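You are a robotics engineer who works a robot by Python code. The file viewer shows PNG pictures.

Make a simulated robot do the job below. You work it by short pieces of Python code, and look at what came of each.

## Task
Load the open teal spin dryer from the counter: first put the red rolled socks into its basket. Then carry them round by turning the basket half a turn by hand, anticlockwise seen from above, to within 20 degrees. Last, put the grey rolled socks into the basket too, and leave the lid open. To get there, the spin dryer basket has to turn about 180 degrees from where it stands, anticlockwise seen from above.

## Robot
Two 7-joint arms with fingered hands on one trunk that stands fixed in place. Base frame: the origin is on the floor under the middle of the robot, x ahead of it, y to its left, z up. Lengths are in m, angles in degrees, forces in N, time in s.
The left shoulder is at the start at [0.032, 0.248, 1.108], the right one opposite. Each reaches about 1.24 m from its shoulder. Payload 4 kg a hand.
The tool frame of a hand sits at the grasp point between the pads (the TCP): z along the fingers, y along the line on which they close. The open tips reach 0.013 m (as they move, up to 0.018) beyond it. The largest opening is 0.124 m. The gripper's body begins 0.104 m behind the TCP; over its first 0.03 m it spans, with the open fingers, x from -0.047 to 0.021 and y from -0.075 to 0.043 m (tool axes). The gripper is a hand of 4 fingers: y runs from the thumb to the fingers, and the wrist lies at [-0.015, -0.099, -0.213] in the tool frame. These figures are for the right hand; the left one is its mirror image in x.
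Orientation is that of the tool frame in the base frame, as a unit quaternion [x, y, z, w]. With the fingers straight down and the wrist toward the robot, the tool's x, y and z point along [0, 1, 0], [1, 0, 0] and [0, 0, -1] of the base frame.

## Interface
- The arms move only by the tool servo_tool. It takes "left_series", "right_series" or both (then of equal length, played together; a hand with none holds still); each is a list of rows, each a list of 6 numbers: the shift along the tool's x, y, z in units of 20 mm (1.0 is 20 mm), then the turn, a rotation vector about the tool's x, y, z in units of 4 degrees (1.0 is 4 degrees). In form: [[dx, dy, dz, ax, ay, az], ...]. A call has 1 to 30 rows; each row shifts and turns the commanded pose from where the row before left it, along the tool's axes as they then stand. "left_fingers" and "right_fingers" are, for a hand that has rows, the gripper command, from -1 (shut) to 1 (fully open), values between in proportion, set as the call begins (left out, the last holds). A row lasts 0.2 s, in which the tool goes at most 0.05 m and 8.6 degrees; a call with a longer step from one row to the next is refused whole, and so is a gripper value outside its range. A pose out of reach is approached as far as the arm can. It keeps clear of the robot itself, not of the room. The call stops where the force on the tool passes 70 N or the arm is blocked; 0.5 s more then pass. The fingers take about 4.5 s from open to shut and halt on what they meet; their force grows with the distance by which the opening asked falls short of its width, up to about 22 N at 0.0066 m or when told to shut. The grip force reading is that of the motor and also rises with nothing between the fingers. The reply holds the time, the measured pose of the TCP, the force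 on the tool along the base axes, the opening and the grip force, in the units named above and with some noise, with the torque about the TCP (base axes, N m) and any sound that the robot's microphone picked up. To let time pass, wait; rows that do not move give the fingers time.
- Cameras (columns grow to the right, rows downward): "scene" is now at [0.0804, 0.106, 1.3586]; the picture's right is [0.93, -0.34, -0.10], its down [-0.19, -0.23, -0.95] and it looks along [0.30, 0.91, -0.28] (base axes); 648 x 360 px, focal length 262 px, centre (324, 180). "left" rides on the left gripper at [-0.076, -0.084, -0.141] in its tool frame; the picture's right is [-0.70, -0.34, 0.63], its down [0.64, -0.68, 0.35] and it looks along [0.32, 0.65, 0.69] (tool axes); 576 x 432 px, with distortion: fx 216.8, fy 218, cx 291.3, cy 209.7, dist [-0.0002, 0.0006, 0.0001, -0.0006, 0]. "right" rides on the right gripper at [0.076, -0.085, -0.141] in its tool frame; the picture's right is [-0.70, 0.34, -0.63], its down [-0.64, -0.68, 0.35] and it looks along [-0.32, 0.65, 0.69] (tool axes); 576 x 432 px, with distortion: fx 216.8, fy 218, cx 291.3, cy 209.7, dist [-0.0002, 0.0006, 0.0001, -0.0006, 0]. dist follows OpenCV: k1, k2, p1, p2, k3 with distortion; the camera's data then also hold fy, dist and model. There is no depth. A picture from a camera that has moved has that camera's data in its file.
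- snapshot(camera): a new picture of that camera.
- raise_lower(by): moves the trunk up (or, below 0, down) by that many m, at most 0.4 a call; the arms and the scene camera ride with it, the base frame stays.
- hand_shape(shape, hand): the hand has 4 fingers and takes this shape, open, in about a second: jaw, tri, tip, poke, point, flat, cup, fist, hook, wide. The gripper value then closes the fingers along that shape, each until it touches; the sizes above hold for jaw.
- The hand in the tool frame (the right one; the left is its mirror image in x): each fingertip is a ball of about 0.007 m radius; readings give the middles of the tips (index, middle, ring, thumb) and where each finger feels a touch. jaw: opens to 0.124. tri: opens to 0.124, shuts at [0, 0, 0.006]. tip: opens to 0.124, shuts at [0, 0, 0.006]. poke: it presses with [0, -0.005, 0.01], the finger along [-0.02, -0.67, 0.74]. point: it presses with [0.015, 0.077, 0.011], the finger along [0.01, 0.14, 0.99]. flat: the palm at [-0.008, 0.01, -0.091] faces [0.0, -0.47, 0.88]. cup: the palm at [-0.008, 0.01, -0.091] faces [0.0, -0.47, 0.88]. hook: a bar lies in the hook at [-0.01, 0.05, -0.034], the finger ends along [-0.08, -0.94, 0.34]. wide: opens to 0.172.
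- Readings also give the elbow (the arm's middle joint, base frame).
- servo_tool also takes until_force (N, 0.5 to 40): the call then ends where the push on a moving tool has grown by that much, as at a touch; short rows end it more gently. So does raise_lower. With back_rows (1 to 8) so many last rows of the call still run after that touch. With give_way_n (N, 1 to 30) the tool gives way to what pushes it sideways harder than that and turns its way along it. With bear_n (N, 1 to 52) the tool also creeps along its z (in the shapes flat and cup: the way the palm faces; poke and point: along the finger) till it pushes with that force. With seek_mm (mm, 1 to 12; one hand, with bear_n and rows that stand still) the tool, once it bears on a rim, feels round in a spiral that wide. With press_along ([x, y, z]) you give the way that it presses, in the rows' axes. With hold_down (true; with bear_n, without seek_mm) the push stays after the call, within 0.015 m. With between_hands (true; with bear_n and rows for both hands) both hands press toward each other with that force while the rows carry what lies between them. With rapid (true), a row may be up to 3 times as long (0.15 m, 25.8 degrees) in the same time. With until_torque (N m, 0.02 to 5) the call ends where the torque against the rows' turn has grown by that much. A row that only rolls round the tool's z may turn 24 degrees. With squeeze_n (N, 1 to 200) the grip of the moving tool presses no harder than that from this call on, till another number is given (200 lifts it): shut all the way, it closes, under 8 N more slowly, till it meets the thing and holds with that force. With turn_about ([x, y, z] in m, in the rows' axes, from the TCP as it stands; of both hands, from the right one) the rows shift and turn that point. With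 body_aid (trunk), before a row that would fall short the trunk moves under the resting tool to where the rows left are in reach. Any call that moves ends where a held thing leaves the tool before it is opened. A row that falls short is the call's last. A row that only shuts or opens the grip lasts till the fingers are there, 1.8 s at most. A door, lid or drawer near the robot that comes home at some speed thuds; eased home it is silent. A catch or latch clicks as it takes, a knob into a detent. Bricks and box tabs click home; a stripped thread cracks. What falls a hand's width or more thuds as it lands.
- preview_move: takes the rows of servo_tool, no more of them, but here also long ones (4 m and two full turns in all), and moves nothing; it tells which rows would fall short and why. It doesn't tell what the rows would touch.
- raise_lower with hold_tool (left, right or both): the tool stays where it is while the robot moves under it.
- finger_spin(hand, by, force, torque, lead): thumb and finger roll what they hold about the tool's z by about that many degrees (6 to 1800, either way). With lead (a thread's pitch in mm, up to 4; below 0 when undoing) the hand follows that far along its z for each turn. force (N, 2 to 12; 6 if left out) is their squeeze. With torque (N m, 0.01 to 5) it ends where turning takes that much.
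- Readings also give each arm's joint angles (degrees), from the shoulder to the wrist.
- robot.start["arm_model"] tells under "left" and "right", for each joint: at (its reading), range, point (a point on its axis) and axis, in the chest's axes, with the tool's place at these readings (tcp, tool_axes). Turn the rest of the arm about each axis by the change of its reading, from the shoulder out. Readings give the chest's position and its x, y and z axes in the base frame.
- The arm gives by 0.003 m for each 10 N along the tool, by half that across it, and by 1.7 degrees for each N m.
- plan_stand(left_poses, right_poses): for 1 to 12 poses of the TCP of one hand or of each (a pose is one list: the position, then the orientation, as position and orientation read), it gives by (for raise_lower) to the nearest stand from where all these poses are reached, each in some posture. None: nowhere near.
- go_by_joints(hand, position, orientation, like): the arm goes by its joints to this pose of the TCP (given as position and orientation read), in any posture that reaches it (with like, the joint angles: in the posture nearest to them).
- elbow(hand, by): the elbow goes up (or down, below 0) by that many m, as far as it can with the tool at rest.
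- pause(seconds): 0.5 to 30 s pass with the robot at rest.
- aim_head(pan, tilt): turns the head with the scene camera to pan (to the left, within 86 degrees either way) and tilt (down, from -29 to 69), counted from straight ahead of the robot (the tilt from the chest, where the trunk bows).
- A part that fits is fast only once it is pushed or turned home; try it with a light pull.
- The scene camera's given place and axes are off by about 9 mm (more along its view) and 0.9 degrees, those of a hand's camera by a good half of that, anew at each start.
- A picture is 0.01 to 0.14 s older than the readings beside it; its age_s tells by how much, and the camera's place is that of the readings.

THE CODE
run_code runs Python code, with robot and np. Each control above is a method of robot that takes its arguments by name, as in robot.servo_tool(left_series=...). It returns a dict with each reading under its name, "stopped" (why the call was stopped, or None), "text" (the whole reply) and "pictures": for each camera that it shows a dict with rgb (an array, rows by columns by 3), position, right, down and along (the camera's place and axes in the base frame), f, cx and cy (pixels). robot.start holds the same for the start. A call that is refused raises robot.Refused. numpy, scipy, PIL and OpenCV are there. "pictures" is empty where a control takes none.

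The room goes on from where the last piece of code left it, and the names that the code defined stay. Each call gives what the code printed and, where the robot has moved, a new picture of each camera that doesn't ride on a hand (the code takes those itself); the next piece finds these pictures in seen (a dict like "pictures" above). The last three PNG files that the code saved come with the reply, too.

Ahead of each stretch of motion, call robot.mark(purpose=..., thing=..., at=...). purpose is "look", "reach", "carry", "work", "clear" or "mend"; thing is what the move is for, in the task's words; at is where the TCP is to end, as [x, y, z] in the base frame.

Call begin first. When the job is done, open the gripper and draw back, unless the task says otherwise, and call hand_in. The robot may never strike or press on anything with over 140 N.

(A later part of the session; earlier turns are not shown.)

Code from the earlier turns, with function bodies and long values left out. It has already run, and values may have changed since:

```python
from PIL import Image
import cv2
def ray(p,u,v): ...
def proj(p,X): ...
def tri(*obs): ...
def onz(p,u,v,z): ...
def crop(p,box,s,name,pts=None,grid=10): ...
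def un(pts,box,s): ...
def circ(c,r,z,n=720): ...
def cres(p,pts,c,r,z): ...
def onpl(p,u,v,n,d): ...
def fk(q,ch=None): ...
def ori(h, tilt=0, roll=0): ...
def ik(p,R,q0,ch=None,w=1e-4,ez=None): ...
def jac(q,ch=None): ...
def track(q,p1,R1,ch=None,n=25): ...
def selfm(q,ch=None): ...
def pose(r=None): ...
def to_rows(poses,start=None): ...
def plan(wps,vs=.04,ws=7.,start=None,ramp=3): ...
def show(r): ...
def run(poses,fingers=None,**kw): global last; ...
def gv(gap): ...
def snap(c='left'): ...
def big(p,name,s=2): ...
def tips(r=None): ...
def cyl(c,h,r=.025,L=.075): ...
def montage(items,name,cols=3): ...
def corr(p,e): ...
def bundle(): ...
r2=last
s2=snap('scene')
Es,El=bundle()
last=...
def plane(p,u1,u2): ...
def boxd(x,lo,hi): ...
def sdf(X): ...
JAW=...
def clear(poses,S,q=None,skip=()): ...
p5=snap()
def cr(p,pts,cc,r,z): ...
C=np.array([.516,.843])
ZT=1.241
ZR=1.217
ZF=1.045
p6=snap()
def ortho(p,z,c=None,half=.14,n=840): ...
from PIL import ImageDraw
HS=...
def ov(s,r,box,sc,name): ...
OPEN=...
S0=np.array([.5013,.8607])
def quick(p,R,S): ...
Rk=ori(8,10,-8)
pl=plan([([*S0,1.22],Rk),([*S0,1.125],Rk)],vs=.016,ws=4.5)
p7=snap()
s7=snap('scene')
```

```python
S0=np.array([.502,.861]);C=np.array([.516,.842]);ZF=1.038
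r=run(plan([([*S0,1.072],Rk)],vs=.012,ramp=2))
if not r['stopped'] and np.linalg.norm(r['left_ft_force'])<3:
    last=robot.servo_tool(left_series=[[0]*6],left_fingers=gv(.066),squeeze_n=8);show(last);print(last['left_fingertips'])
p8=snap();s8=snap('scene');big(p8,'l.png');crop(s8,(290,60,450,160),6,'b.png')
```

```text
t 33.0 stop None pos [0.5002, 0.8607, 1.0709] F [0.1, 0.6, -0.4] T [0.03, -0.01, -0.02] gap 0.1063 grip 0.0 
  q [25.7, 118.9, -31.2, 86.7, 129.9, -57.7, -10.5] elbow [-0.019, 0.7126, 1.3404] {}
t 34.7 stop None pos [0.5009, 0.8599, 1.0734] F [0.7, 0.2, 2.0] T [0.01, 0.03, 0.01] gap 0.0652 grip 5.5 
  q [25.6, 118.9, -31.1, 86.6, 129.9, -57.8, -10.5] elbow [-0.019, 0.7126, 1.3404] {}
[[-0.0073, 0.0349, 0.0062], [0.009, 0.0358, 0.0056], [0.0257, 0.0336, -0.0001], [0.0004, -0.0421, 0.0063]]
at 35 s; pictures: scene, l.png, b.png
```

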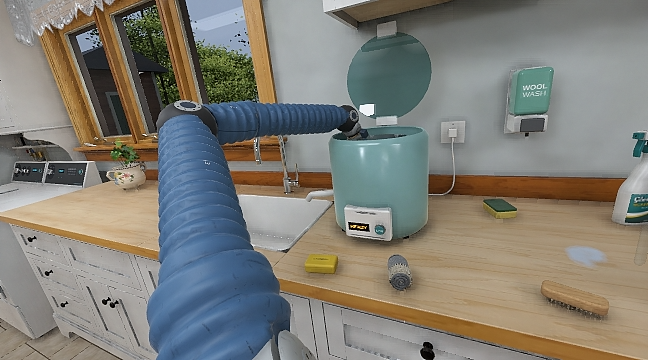

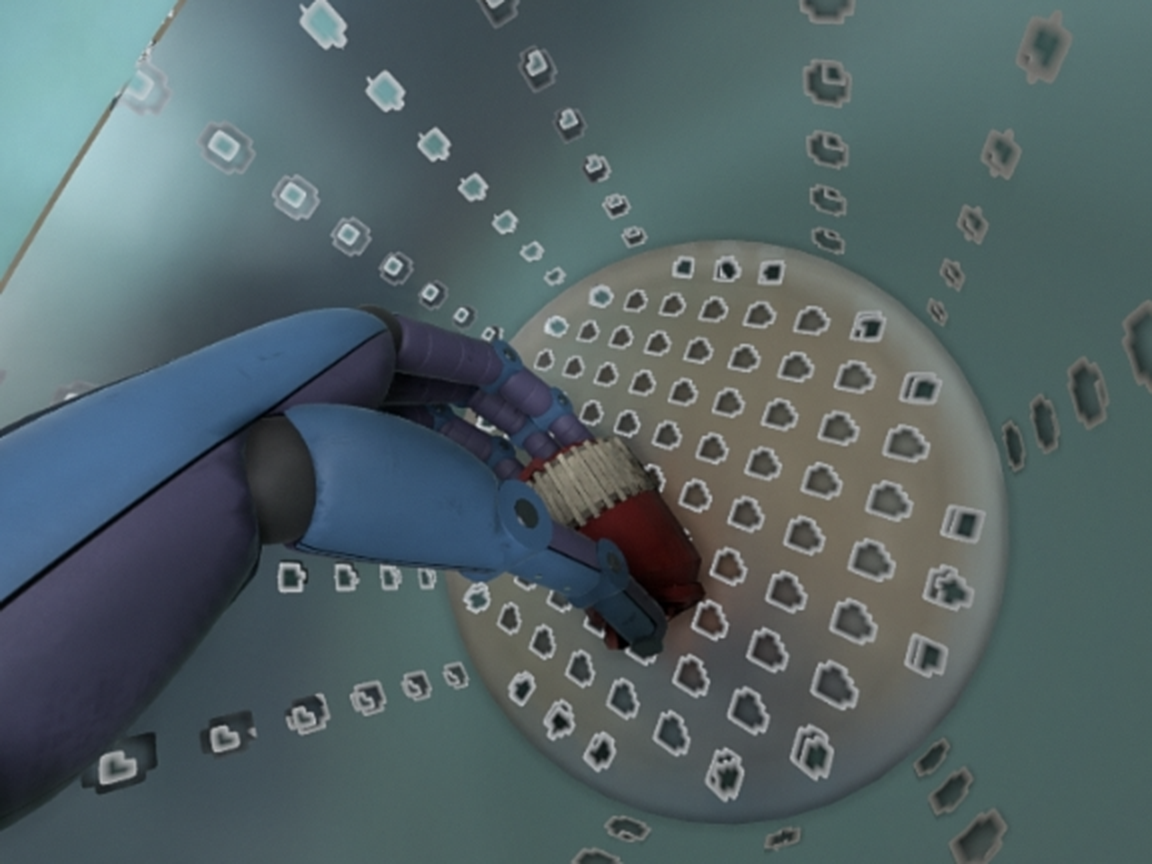

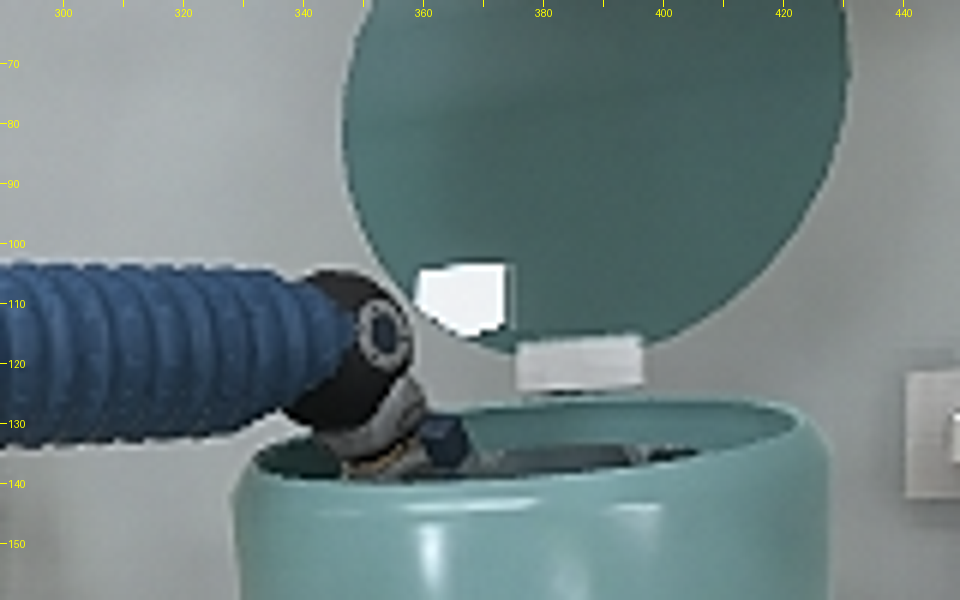

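```python
S1=C+[-.024,.054];Rk2=ori(8,10,4)
robot.mark(purpose='mend',thing='red rolled socks',at=[*S1,1.074])
r=run(plan([([*(S0+.08*(S1-S0)),1.088],Rk),([*(S0+.9*(S1-S0)),1.088],Rk2),([*S1,1.074],Rk2)],vs=.008,ws=3,ramp=2))
print(r['left_fingertips'])
p9=snap();big(p9,'l.png')
Image.fromarray(np.hstack([ortho(p9,ZF),ortho(p9,ZF+.026)])).save('a.png')
```

```text
t 36.6 stop stopped in row 6 (left hand): the held thing left the tool; the commanded pose is now the measured one pos [0.4982, 0.8781, 1.0882] F [-0.8, 0.0, 1.1] T [0.03, 0.01, 0.0] gap 0.0646 grip 0.0 
  q [23.8, 120.5, -29.8, 85.7, 127.2, -57.8, -12.3] elbow [-0.0139, 0.7075, 1.3559] {}
[[-0.0086, 0.0384, 0.0046], [0.009, 0.0397, 0.0053], [0.026, 0.0397, 0.0004], [0.0002, -0.0393, 0.006]]
at 37 s; pictures: scene, l.png, a.png
```

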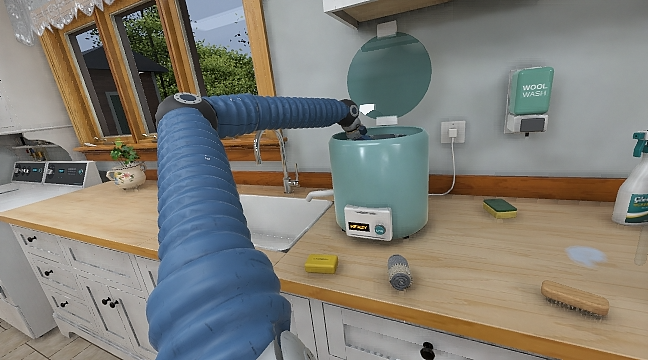

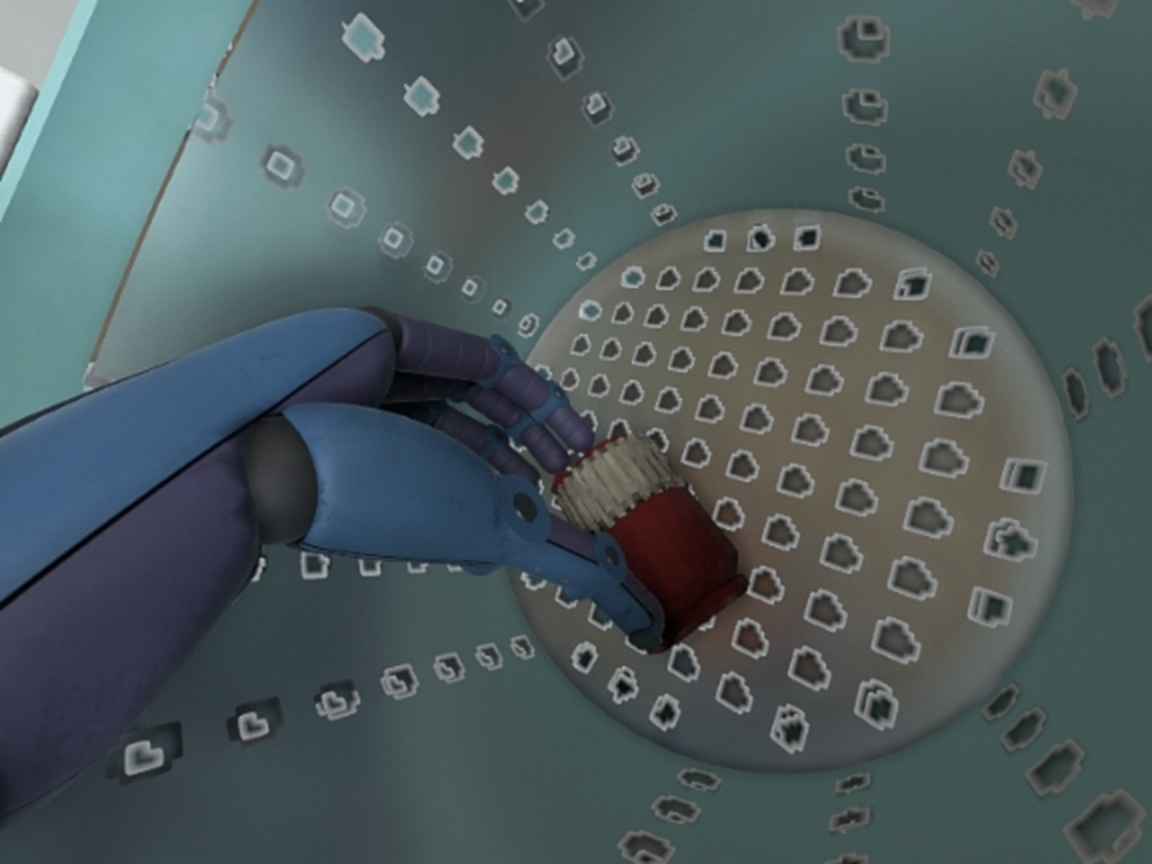

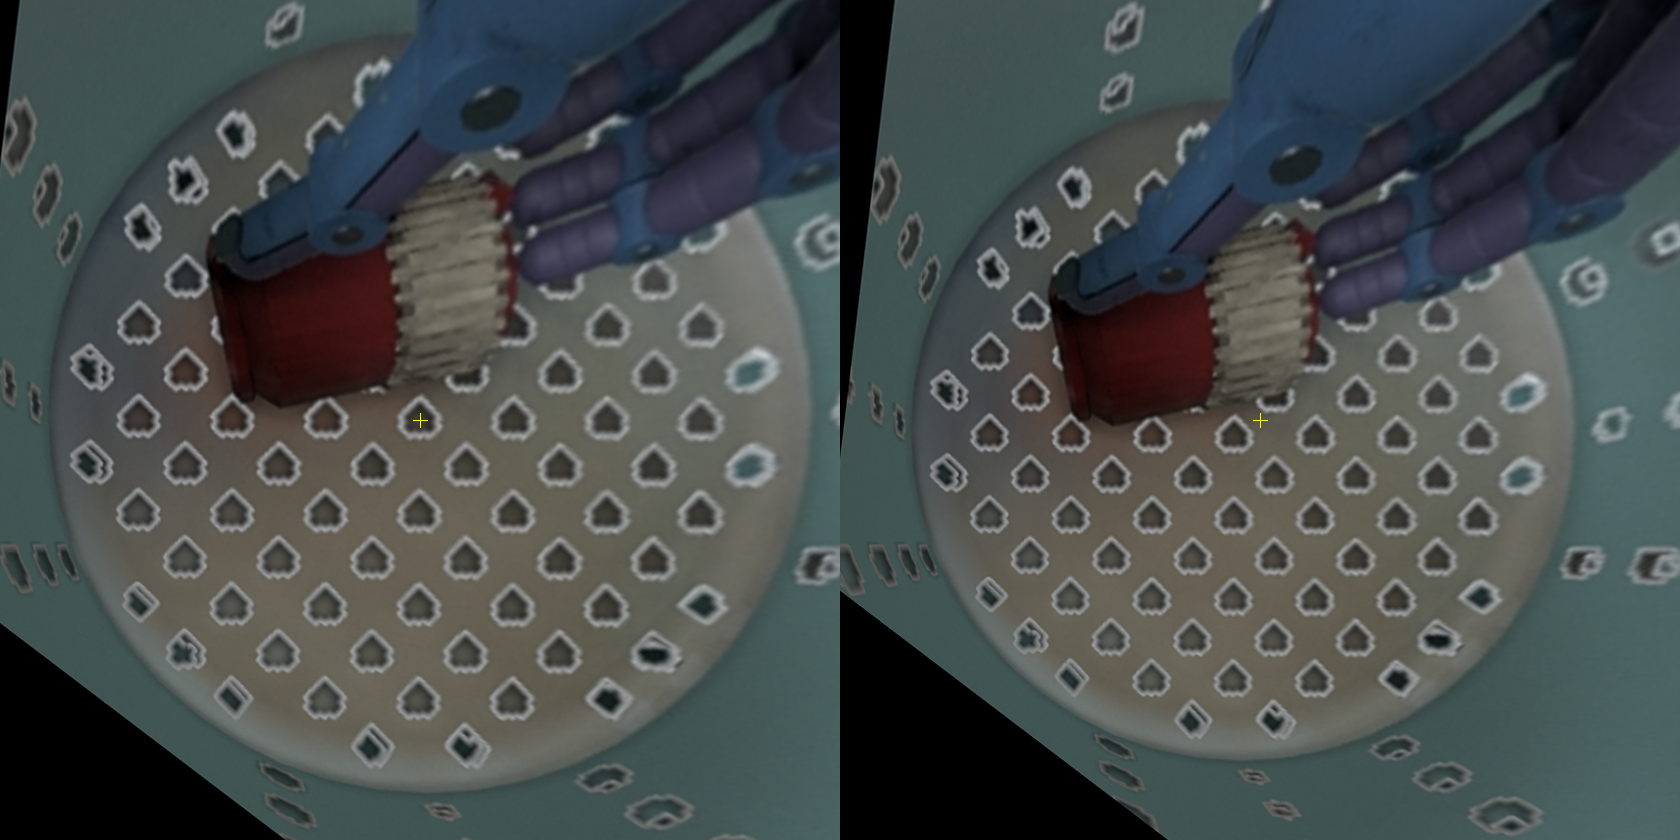

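```python
ZF=1.036
TIP=np.array([-.015,.077,.011])
def wall(th,r,z=1.19,tilt=-10,d=0):
    R=ori(th+d,tilt);X=np.r_[C+r*np.array([np.cos(np.radians(th)),np.sin(np.radians(th))]),z]
    return X-R@TIP,R
POINT=dict(HS,dip=([-.015,.074,-.012],.008),pip=([-.015,.068,-.035],.009),fist=([.035,.035,-.04],.012),th=([0,-.035,-.03],.012))
for th0 in (-85,-70,-55):
    print(th0)
    p,R=pose()
    a=plan([(p+[0,-.003,.045],R),wall(th0,.095)],vs=.025,ws=7.5)
    q=clear(a,dict(HS,kn=([.036,.06,-.025],.01),thumb=([0,-.042,.005],.01)));print(len(a),q.round(0))
    b=[wall(t,.115) for t in np.linspace(th0,th0+180,13)]
    q=clear(b,POINT,q);print(q.round(0))
    print(robot.preview_move(left_series=to_rows(a[1::2]+b))['text'])
```

```text
-85
{'shell': (0.033, 'cuff'), 'basket': (0.022, 'kn'), 'floor': (0.053, 'thumb'), 'lid': (-0.003, 'wrist'), 'cab': (0.19, 'wrist'), 'panel': (0.112, 'thumb'), 'counter': (0.164, 'thumb')} 
 qmin [  -9.  107.  -29.   58.  128. -111.  -96.] qmax [ 27. 122.  16.  85. 155. -59. -12.] end elbow [0.1179 0.729  1.2871]
17 [  -9.  111.   16.   58.  155. -111.  -96.]
{'shell': (0.022, 'dip'), 'basket': (0.006, 'dip'), 'floor': (0.163, 'th'), 'lid': (0.01, 'wrist'), 'cab': (0.195, 'wrist'), 'panel': (0.152, 'dip'), 'counter': (0.26, 'fore')} 
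 qmin [ -11.  104.  -46.   62.  117. -109.  -93.] qmax [ 35. 166.  16.  98. 155. -26.  82.] end elbow [0.2009 0.4032 1.5746]
[-11. 166. -46.  96. 128. -40.  82.]
every row is in reach
left fingertips at the last pose, as now bent (base frame): [[0.502, 0.919, 1.188], [0.485, 0.917, 1.188], [0.468, 0.915, 1.193], [0.5, 0.839, 1.174]]
-70
{'shell': (0.032, 'cuff'), 'basket': (0.022, 'kn'), 'floor': (0.053, 'thumb'), 'lid': (0.019, 'wrist'), 'cab': (0.189, 'wrist'), 'panel': (0.112, 'thumb'), 'counter': (0.164, 'thumb')} 
 qmin [  -0.  106.  -29.   62.  128. -101.  -83.] qmax [ 28. 122.  12.  85. 152. -59. -12.] end elbow [0.0854 0.7398 1.2696]
15 [  -0.  108.   12.   62.  152. -101.  -83.]
{'shell': (0.022, 'dip'), 'basket': (0.006, 'dip'), 'floor': (0.163, 'th'), 'lid': (0.027, 'wrist'), 'cab': (0.195, 'wrist'), 'panel': (0.166, 'dip'), 'counter': (0.262, 'fore')} 
 qmin [-16. 104. -49.  65. 118. -99. -81.] qmax [ 34. 168.  12.  98. 152. -26.  89.] end elbow [0.2454 0.3804 1.5632]
[-16. 168. -49.  93. 136. -48.  89.]
every row is in reach
left fingertips at the last pose, as now bent (base frame): [[0.482, 0.912, 1.188], [0.466, 0.907, 1.188], [0.451, 0.9, 1.193], [0.502, 0.835, 1.174]]
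-55
{'shell': (0.032, 'cuff'), 'basket': (0.022, 'kn'), 'floor': (0.053, 'thumb'), 'lid': (0.046, 'wrist'), 'cab': (0.189, 'wrist'), 'panel': (0.112, 'thumb'), 'counter': (0.164, 'thumb')} 
 qmin [ 12. 105. -29.  67. 128. -91. -69.] qmax [ 30. 122.   5.  85. 145. -59. -12.] end elbow [0.0532 0.7493 1.2467]
13 [ 12. 105.   5.  67. 145. -91. -69.]
{'shell': (0.022, 'dip'), 'basket': (0.006, 'dip'), 'floor': (0.163, 'th'), 'lid': (0.034, 'pip'), 'cab': (0.193, 'fore'), 'panel': (0.176, 'th'), 'counter': (0.264, 'fore')} 
 qmin [-21. 104. -51.  69. 120. -89. -68.] qmax [ 34. 170.   6.  98. 146. -25.  94.] end elbow [0.2847 0.3677 1.5463]
[-21. 170. -51.  90. 143. -58.  94.]
every row is in reach
left fingertips at the last pose, as now bent (base frame): [[0.465, 0.902, 1.188], [0.451, 0.892, 1.188], [0.438, 0.881, 1.193], [0.504, 0.832, 1.174]]
at 37 s; pictures: scene
```

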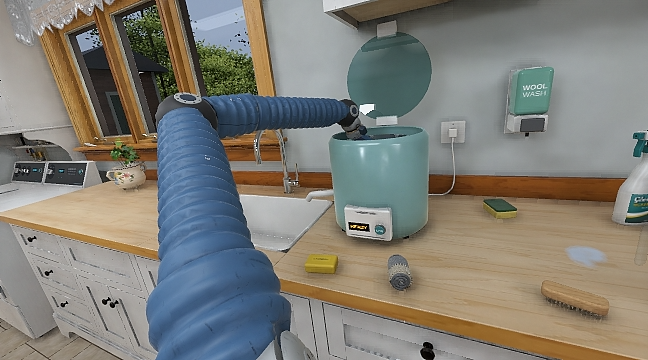

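```python
TH0=-78
dl=lambda t:30*(1-(t-TH0)/182)
p,R=pose()
a=plan([(p+[0,-.003,.04],R),wall(TH0,.097,d=30)],vs=.022,ws=7)
q=clear(a,dict(HS,kn=([.036,.06,-.025],.01),thumb=([0,-.042,.005],.01)))
clear([wall(t,.115,d=dl(t)) for t in np.linspace(TH0,TH0+182,13)],POINT,q)
robot.mark(purpose='reach',thing='spin dryer basket',at=list(wall(TH0,.114,d=30)[0]))
r=run(a)
last=robot.hand_shape(shape='point',hand='left');show(last);print(last['left_fingertips'],tips(),np.linalg.norm(tips()[:,:2]-C,axis=1))
p10=snap();r10=last
pts=np.vstack([circ(C,.146,ZT,120),circ(C,.123,ZR,120),tips()])
crop(p10,(0,0,576,432),2,'l.png',proj(corr(p10,El),pts),grid=0)
Image.fromarray(np.hstack([ortho(p10,ZF),ortho(p10,ZF+.026)])).save('a.png')
```

```text
{'shell': (0.032, 'cuff'), 'basket': (0.022, 'kn'), 'floor': (0.052, 'thumb'), 'lid': (0.062, 'palm'), 'cab': (0.191, 'wrist'), 'panel': (0.112, 'thumb'), 'counter': (0.163, 'thumb')} 
 qmin [ 23. 105. -29.  79. 128. -86. -60.] qmax [ 42. 122. -20.  85. 141. -59. -12.] end elbow [-0.0117  0.753   1.2267]
{'shell': (0.021, 'dip'), 'basket': (0.005, 'dip'), 'floor': (0.163, 'th'), 'lid': (0.033, 'pip'), 'cab': (0.196, 'wrist'), 'panel': (0.156, 'dip'), 'counter': (0.258, 'fore')} 
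 qmin [-19. 105. -53.  81. 126. -84. -58.] qmax [ 43. 171. -20.  97. 144. -21.  79.] end elbow [0.269  0.3545 1.5583]
t 40.0 stop None pos [0.4946, 0.8152, 1.1852] F [0.3, 0.8, 0.0] T [-0.03, 0.0, -0.03] gap 0.0662 grip 0.0 
  q [42.0, 105.2, -20.3, 78.8, 141.0, -85.3, -60.1] elbow [-0.0107, 0.7513, 1.2332] {}
t 41.6 stop None pos [0.4944, 0.8143, 1.1905] F [0.8, -2.6, 9.0] T [-0.82, -0.47, -0.01] gap 0.0 grip 0.0 
  q [42.4, 104.9, -20.4, 78.4, 141.9, -85.4, -60.0] elbow [-0.011, 0.7553, 1.2246] {'left_touch': [[-0.0214, 0.1046, -0.0039], None, None, None]}
[[-0.0157, 0.0977, -0.0072], [0.0093, -0.0126, -0.0641], [0.024, -0.0154, -0.071], [-0.0214, 0.0608, -0.0259]] [[0.5454 0.7334 1.2169]
 [0.4847 0.8392 1.2508]
 [0.493  0.8521 1.257 ]
 [0.5147 0.7594 1.2279]] [0.1125 0.0314 0.0251 0.0826]
at 42 s; pictures: scene, l.png, a.png
```

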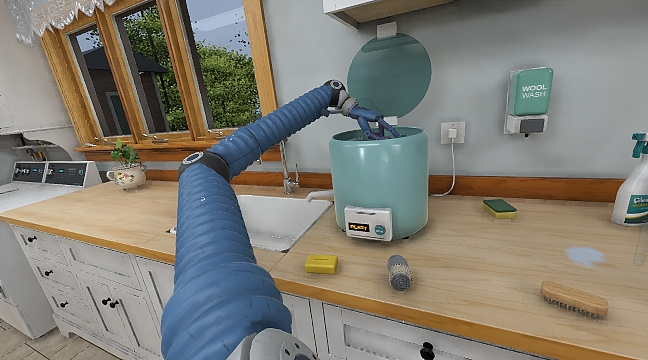

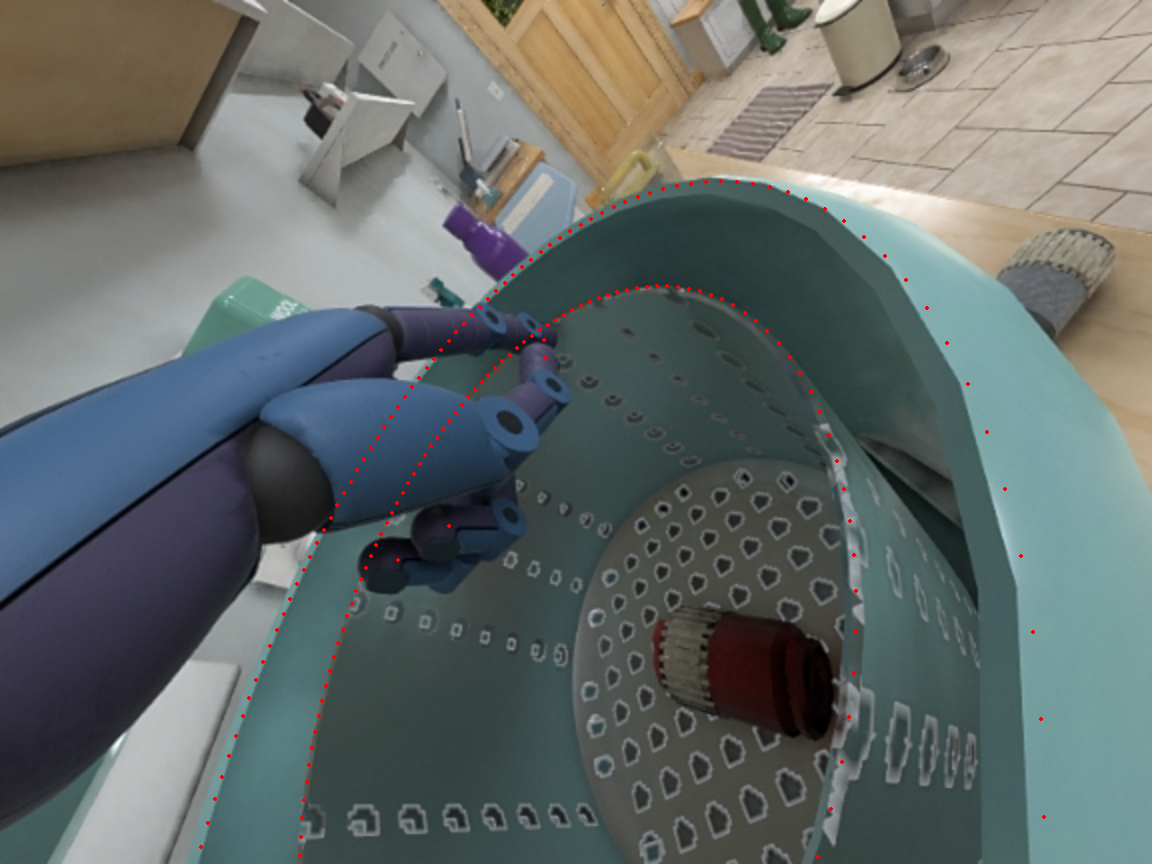

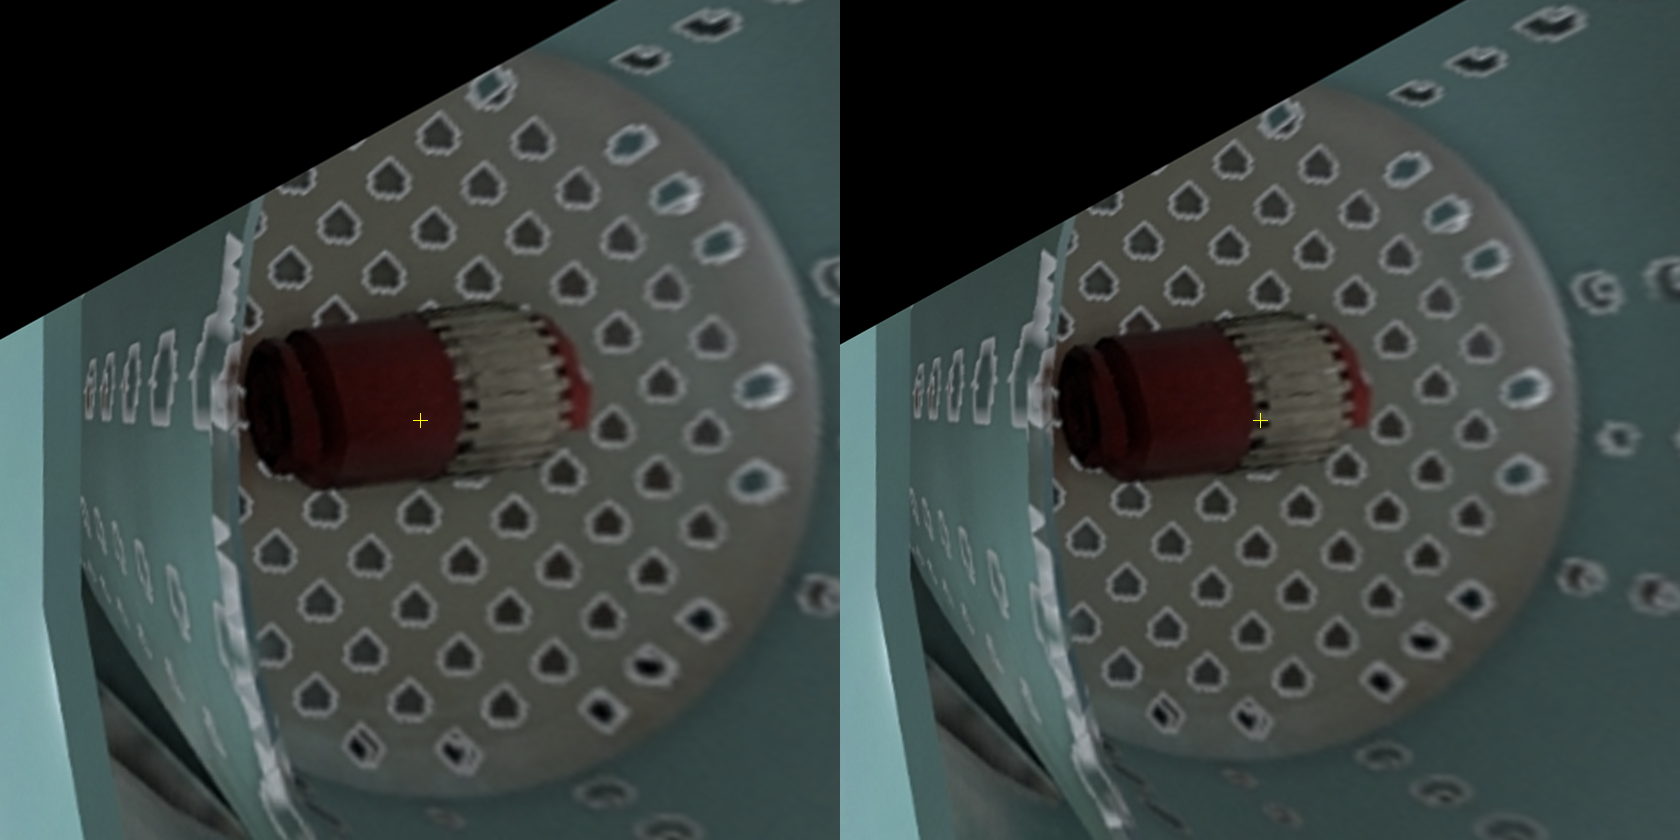

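```python
robot.mark(purpose='mend',thing='spin dryer basket',at=list(wall(TH0,.085,z=1.2,d=30)[0]))
p,R=pose();u=np.array([np.cos(np.radians(TH0)),np.sin(np.radians(TH0)),0])
r=run(plan([(p-.012*u+[0,0,.008],R)],vs=.005,ramp=1))
print(last['left_fingertips'],tips(),np.linalg.norm(tips()[:,:2]-C,axis=1))
p11=snap();r11=last
pts=np.vstack([circ(C,.146,ZT,120),circ(C,.123,ZR,120),tips()])
crop(p11,(0,0,576,432),2,'l.png',proj(corr(p11,El),pts),grid=0)
Image.fromarray(np.hstack([ortho(p11,ZF),ortho(p11,ZF+.026)])).save('a.png')
```

```text
t 42.9 stop None pos [0.4924, 0.8287, 1.1941] F [1.1, -1.0, 0.3] T [0.01, 0.02, -0.03] gap 0.1162 grip 0.1 
  q [40.2, 104.5, -17.2, 76.4, 140.2, -87.5, -60.1] elbow [-0.0067, 0.7529, 1.2265] {}
[[-0.0149, 0.0758, 0.0048], [0.0087, -0.0119, -0.0699], [0.0244, -0.0135, -0.0761], [-0.0199, 0.0474, -0.0307]] [[0.5315 0.7625 1.2028]
 [0.4829 0.8525 1.2608]
 [0.4929 0.8649 1.2666]
 [0.505  0.7847 1.2327]] [0.081  0.0347 0.0326 0.0583]
at 43 s; pictures: scene, l.png, a.png
```

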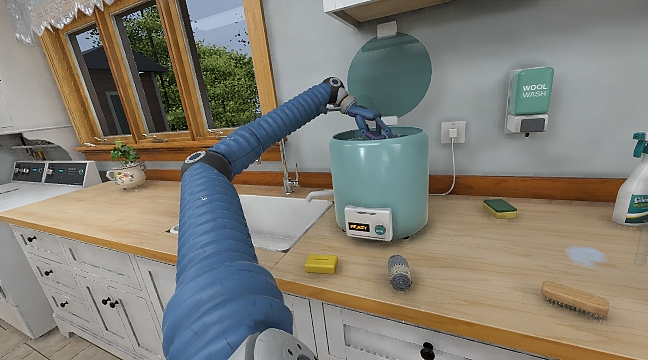

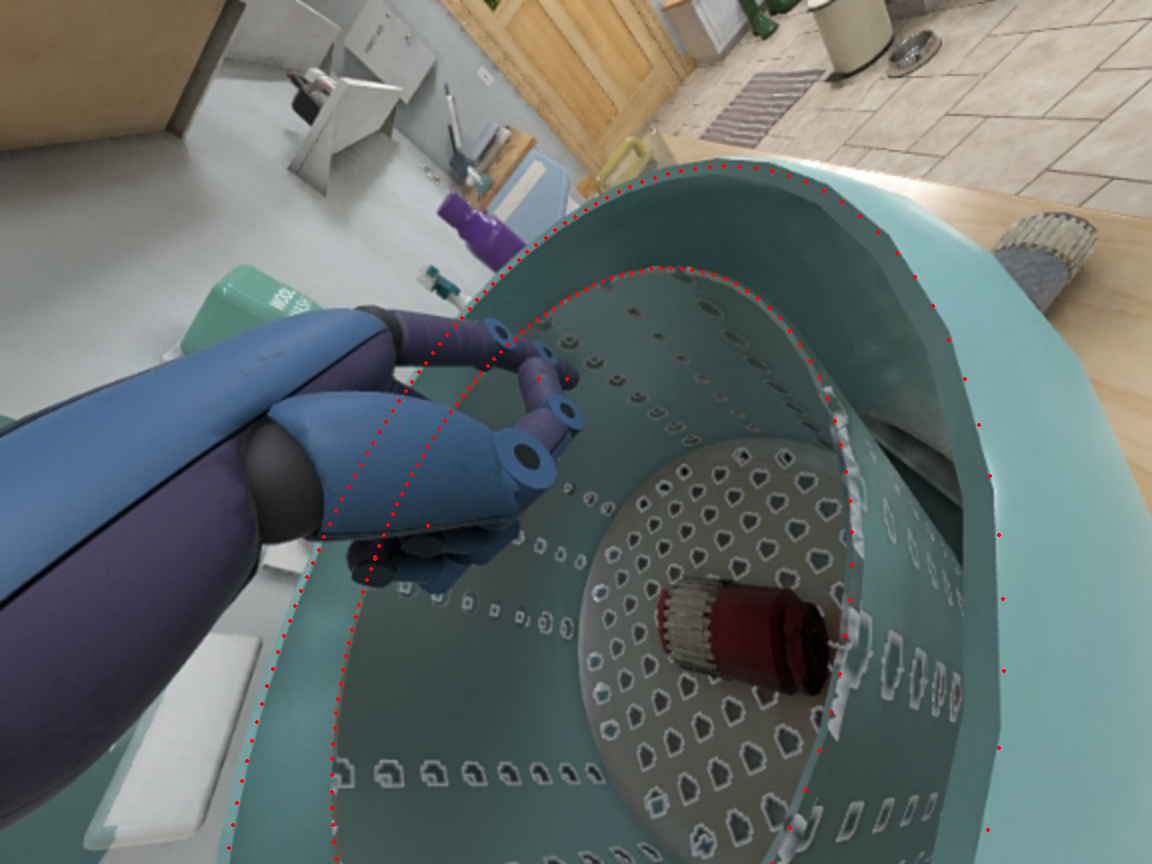

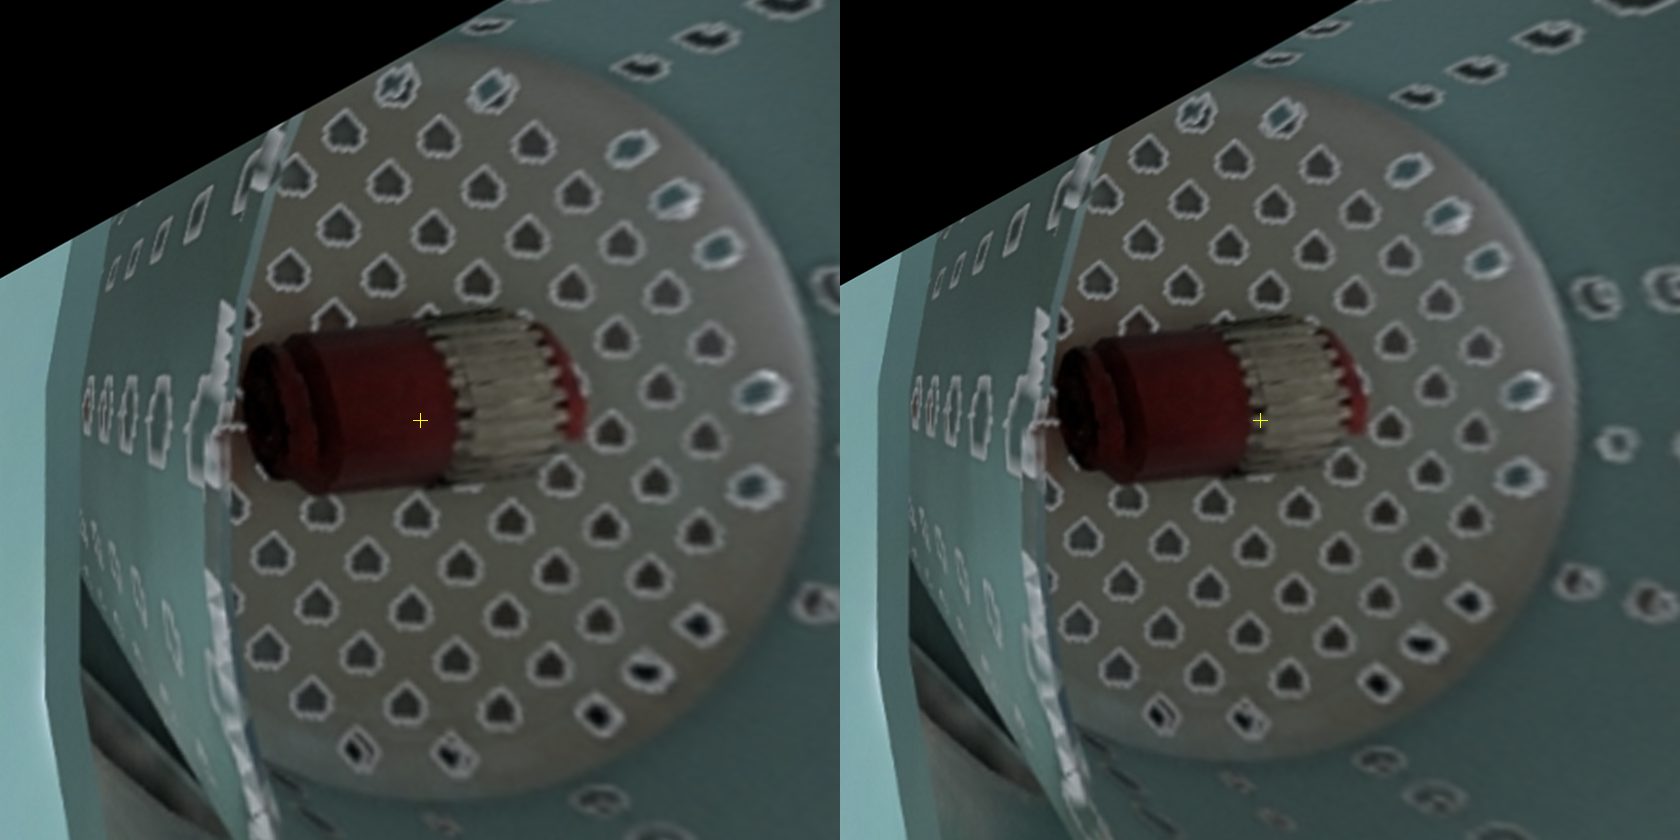

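```python
TIP=np.array([-.015,.076,.005])
def hp(p):
    im=ortho(p,ZF,n=420).astype(np.float32);g=im.mean(2);h=cv2.GaussianBlur(g,(0,0),1)-cv2.GaussianBlur(g,(0,0),6)
    yy,xx=np.mgrid[:420,:420];m=(np.hypot(xx-209.5,yy-209.5)<165)&(g>5)
    sat=(im.max(2)-im.min(2))/(im.max(2)+1);m&=cv2.dilate((sat>.3).astype(np.uint8),np.ones((11,11)))==0
    return h*m
REF=hp(p7)
def ang(p):
    h=hp(p);out=[]
    for a in np.arange(-30,330,1.):
        M=cv2.getRotationMatrix2D((209.5,209.5),a,1);t=cv2.warpAffine(REF,M,(420,420))
        out.append((float(cv2.matchTemplate(h,t[8:-8,8:-8],cv2.TM_CCORR_NORMED).max()),a))
    o=np.array(out);pk=[i for i in range(360) if o[i,0]==max(o[(i+k)%360,0] for k in range(-20,21))]
    return sorted([(round(o[i,0],2),o[i,1]) for i in pk],reverse=True)[:4]
print(ang(p5),ang(p11))
robot.mark(purpose='reach',thing='spin dryer basket',at=list(wall(TH0,.115,z=1.193,d=30)[0]))
ps=[wall(TH0,r_,z=z_,d=30) for r_,z_ in [(.085,1.2),(.089,1.197),(.0935,1.195),(.098,1.194),(.103,1.193),(.107,1.193)]+[(x,1.193) for x in np.arange(.11,.1261,.002)]]
r=run(ps,until_force=2.5)
print(last['left_fingertips'],tips(),np.linalg.norm(tips()[:,:2]-C,axis=1))
p12=snap();big(p12,'l.png')
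```

```text
[(np.float64(0.69), np.float64(0.0)), (np.float64(0.68), np.float64(270.0)), (np.float64(0.56), np.float64(90.0)), (np.float64(0.54), np.float64(180.0))] [(np.float64(0.62), np.float64(-3.0)), (np.float64(0.54), np.float64(87.0)), (np.float64(0.5), np.float64(267.0)), (np.float64(0.42), np.float64(177.0))]
t 45.7 stop stopped in row 12 (left hand): the force on the tool changed by as much as was asked; the commanded pose now lies on the row's line, as far along as the tool got pos [0.5001, 0.7955, 1.1843] F [-1.0, 2.7, 0.1] T [-0.05, -0.04, 0.09] gap 0.1162 grip 0.0 
  q [42.5, 105.6, -20.7, 81.9, 140.6, -82.9, -57.8] elbow [-0.0137, 0.7537, 1.231] {'left_touch': [[-0.0184, 0.0799, 0.0109], None, None, None]}
[[-0.0133, 0.0746, 0.0048], [0.0087, -0.0119, -0.0699], [0.0244, -0.0135, -0.0761], [-0.0199, 0.0474, -0.0307]] [[0.5405 0.7317 1.1924]
 [0.4904 0.8188 1.2511]
 [0.5002 0.8313 1.257 ]
 [0.5134 0.7515 1.2226]] [0.113  0.0345 0.0191 0.0906]
at 46 s; pictures: scene, l.png
```

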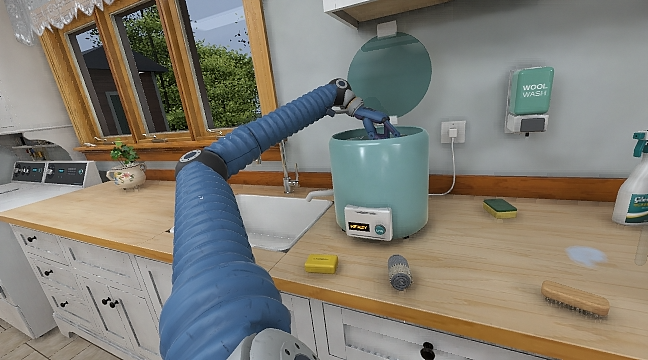

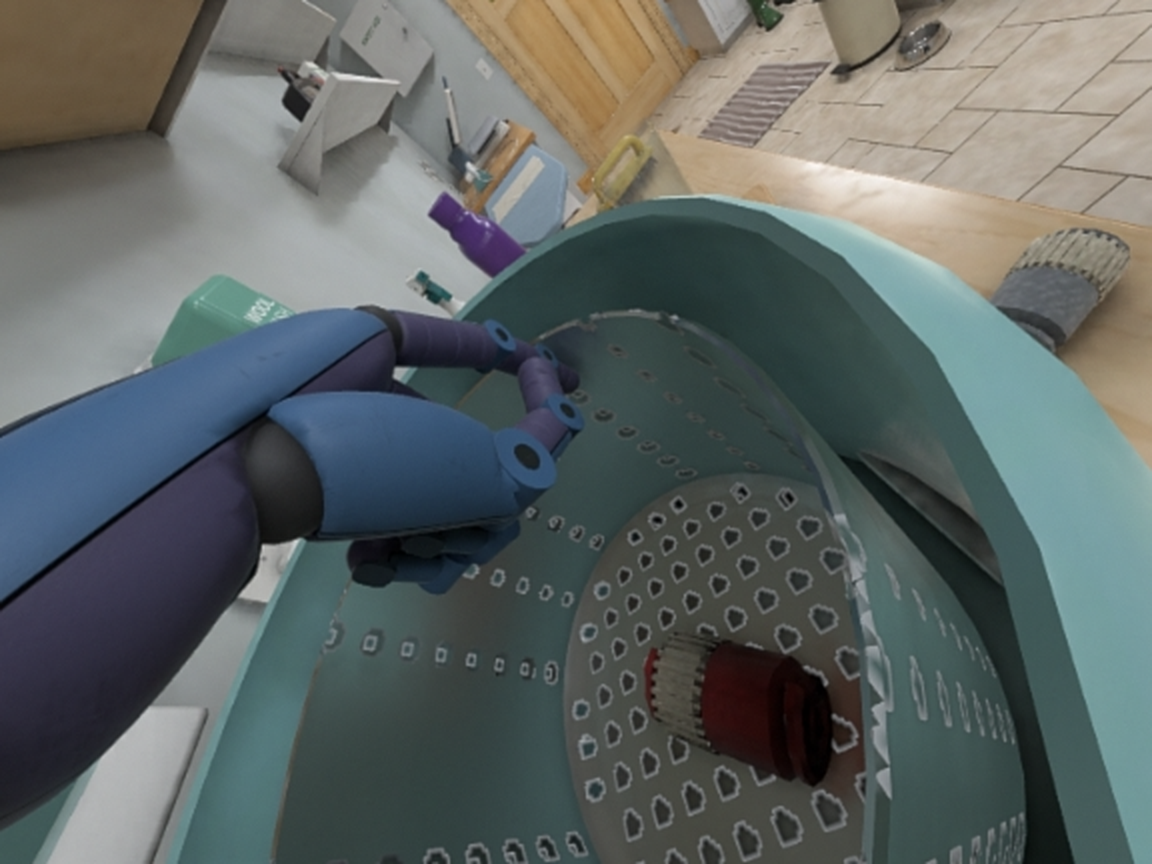

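```python
def tipang():
    d=tips()[0,:2]-C;return round(float(np.degrees(np.arctan2(d[1],d[0]))),1),round(float(np.linalg.norm(d)),4),round(float(tips()[0,2]),4)
def sweep(t0,t1,step=4.5,F=4):
    global last
    n=1
    while True:
        v=np.minimum(1,np.minimum(np.arange(1,n+1),np.arange(n,0,-1))/3.)
        if v.sum()*step>=abs(t1-t0):break
        n+=1
    ts=t0+np.cumsum(v)/v.sum()*(t1-t0)
    W=lambda t:wall(t,.116,z=1.193,d=dl(t))
    rows=to_rows([W(t) for t in ts],start=W(t0))
    tm=(t0+t1)/2;pa=W(tm)[1].T@[np.cos(np.radians(tm)),np.sin(np.radians(tm)),0]
    last=robot.servo_tool(left_series=rows,bear_n=F,press_along=[float(x) for x in pa]);show(last);print(tipang())
robot.mark(purpose='work',thing='spin dryer basket',at=list(wall(TH0+184,.116,z=1.193,d=0)[0]))
sweep(TH0,TH0+45)
print([l for l in last['text'].split('\n') if not l.startswith('right')])
p13=snap();print(ang(p13));big(p13,'l.png');Image.fromarray(ortho(p13,ZF)).save('a.png')
```

```text
t 48.6 stop None pos [0.5397, 0.8122, 1.1841] F [-0.8, 0.3, -0.4] T [-0.01, 0.03, 0.01] gap 0.1162 grip 0.0 
  q [38.6, 115.7, -26.4, 90.8, 130.0, -54.1, -25.9] elbow [-0.0546, 0.7231, 1.3006] {}
(-30.6, 0.1122, 1.1937)
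['time_s: 48.6', 'left_position: [0.5397, 0.8122, 1.1841]', 'left_orientation: [0.765, 0.638, 0.059, 0.064]', 'left_ft_force: [-0.8, 0.3, -0.4]', 'left_wrist_torque: [-0.01, 0.03, 0.01]', 'left_finger_gap: 0.1162', 'left_grip_force: 0.0', 'left_shape: point', 'left_fingertips: [[-0.0137, 0.0771, 0.0037], [0.0087, -0.0119, -0.0699], [0.0244, -0.0135, -0.0761], [-0.0199, 0.0474, -0.0307]]', 'left_joint angles: [38.6, 115.7, -26.4, 90.8, 130.0, -54.1, -25.9]', 'left_elbow: [-0.0546, 0.7231, 1.3006]', "left joints allow a turn about the tool's z of: [140.0, -220.0]", 'trunk travel left (down, up): [-0.269, 0.209]', 'chest position: [-0.0052, 0.0049, 1.11]', 'chest axes: [[0.994, -0.0005, -0.1092], [0.0, 1.0, -0.0044], [0.1092, 0.0044, 0.994]]', 'head pan, tilt: [69.9, 14.3]']
[(np.float64(0.78), np.float64(32.0)), (np.float64(0.57), np.float64(122.0)), (np.float64(0.54), np.float64(302.0)), (np.float64(0.44), np.float64(212.0))]
at 49 s; pictures: scene, l.png, a.png
```

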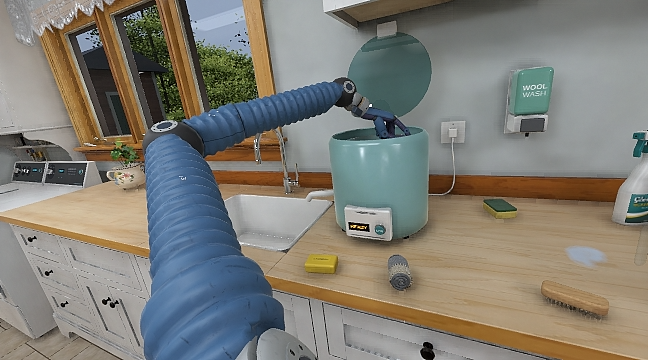

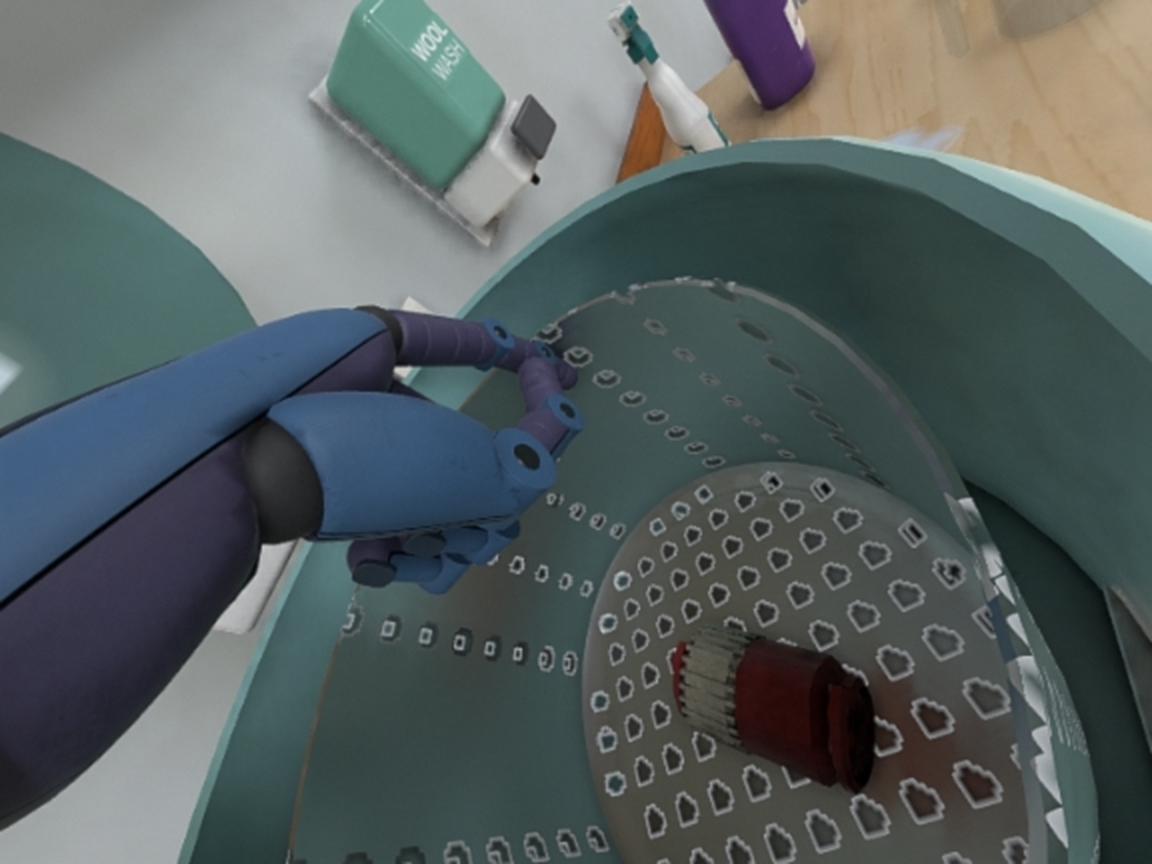

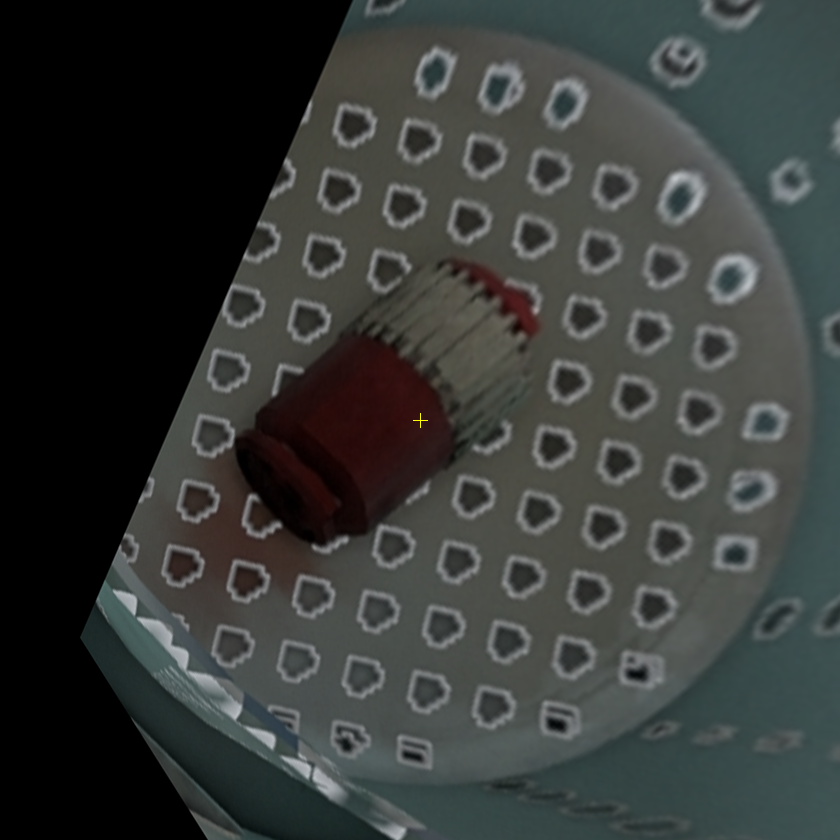

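```python
dl=lambda t:float(np.interp(t,[-78,-33,115,180],[30,22.6,0,0]))
def sweep(t1,step=4.5,F=5.5,r=.116,lead=15):
    global last
    t0=tipang()[0];n=1
    while True:
        v=np.minimum(1,np.minimum(np.arange(1,n+1),np.arange(n,0,-1))/3.)
        if v.sum()*step>=abs(t1-t0):break
        n+=1
    ts=np.r_[t0,t0,t0+np.cumsum(v)/v.sum()*(t1-t0)]
    W=lambda t:wall(t,r,z=1.193,d=dl(t))
    rows=to_rows([W(t) for t in ts])
    tm=(t0+t1)/2;pa=W(tm)[1].T@[np.cos(np.radians(tm+lead)),np.sin(np.radians(tm+lead)),0]
    last=robot.servo_tool(left_series=rows,bear_n=F,press_along=[float(x) for x in pa]);show(last);print(tipang(),last['left_fingertips'][0])
sweep(42)
p14=snap();print(ang(p14));big(p14,'l.png');Image.fromarray(ortho(p14,ZF)).save('a.png')
```

```text
t 53.2 stop None pos [0.5398, 0.8684, 1.1847] F [0.2, -0.5, -0.7] T [0.01, 0.01, 0.0] gap 0.1162 grip 0.0 
  q [8.0, 148.2, -35.7, 97.1, 111.4, -29.6, 53.9] elbow [0.0475, 0.5421, 1.54] {}
(43.8, 0.113, 1.1926) [-0.0152, 0.0764, 0.0047]
[(np.float64(0.7), np.float64(89.0)), (np.float64(0.53), np.float64(179.0)), (np.float64(0.49), np.float64(-1.0)), (np.float64(0.42), np.float64(269.0))]
at 53 s; pictures: scene, l.png, a.png
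```

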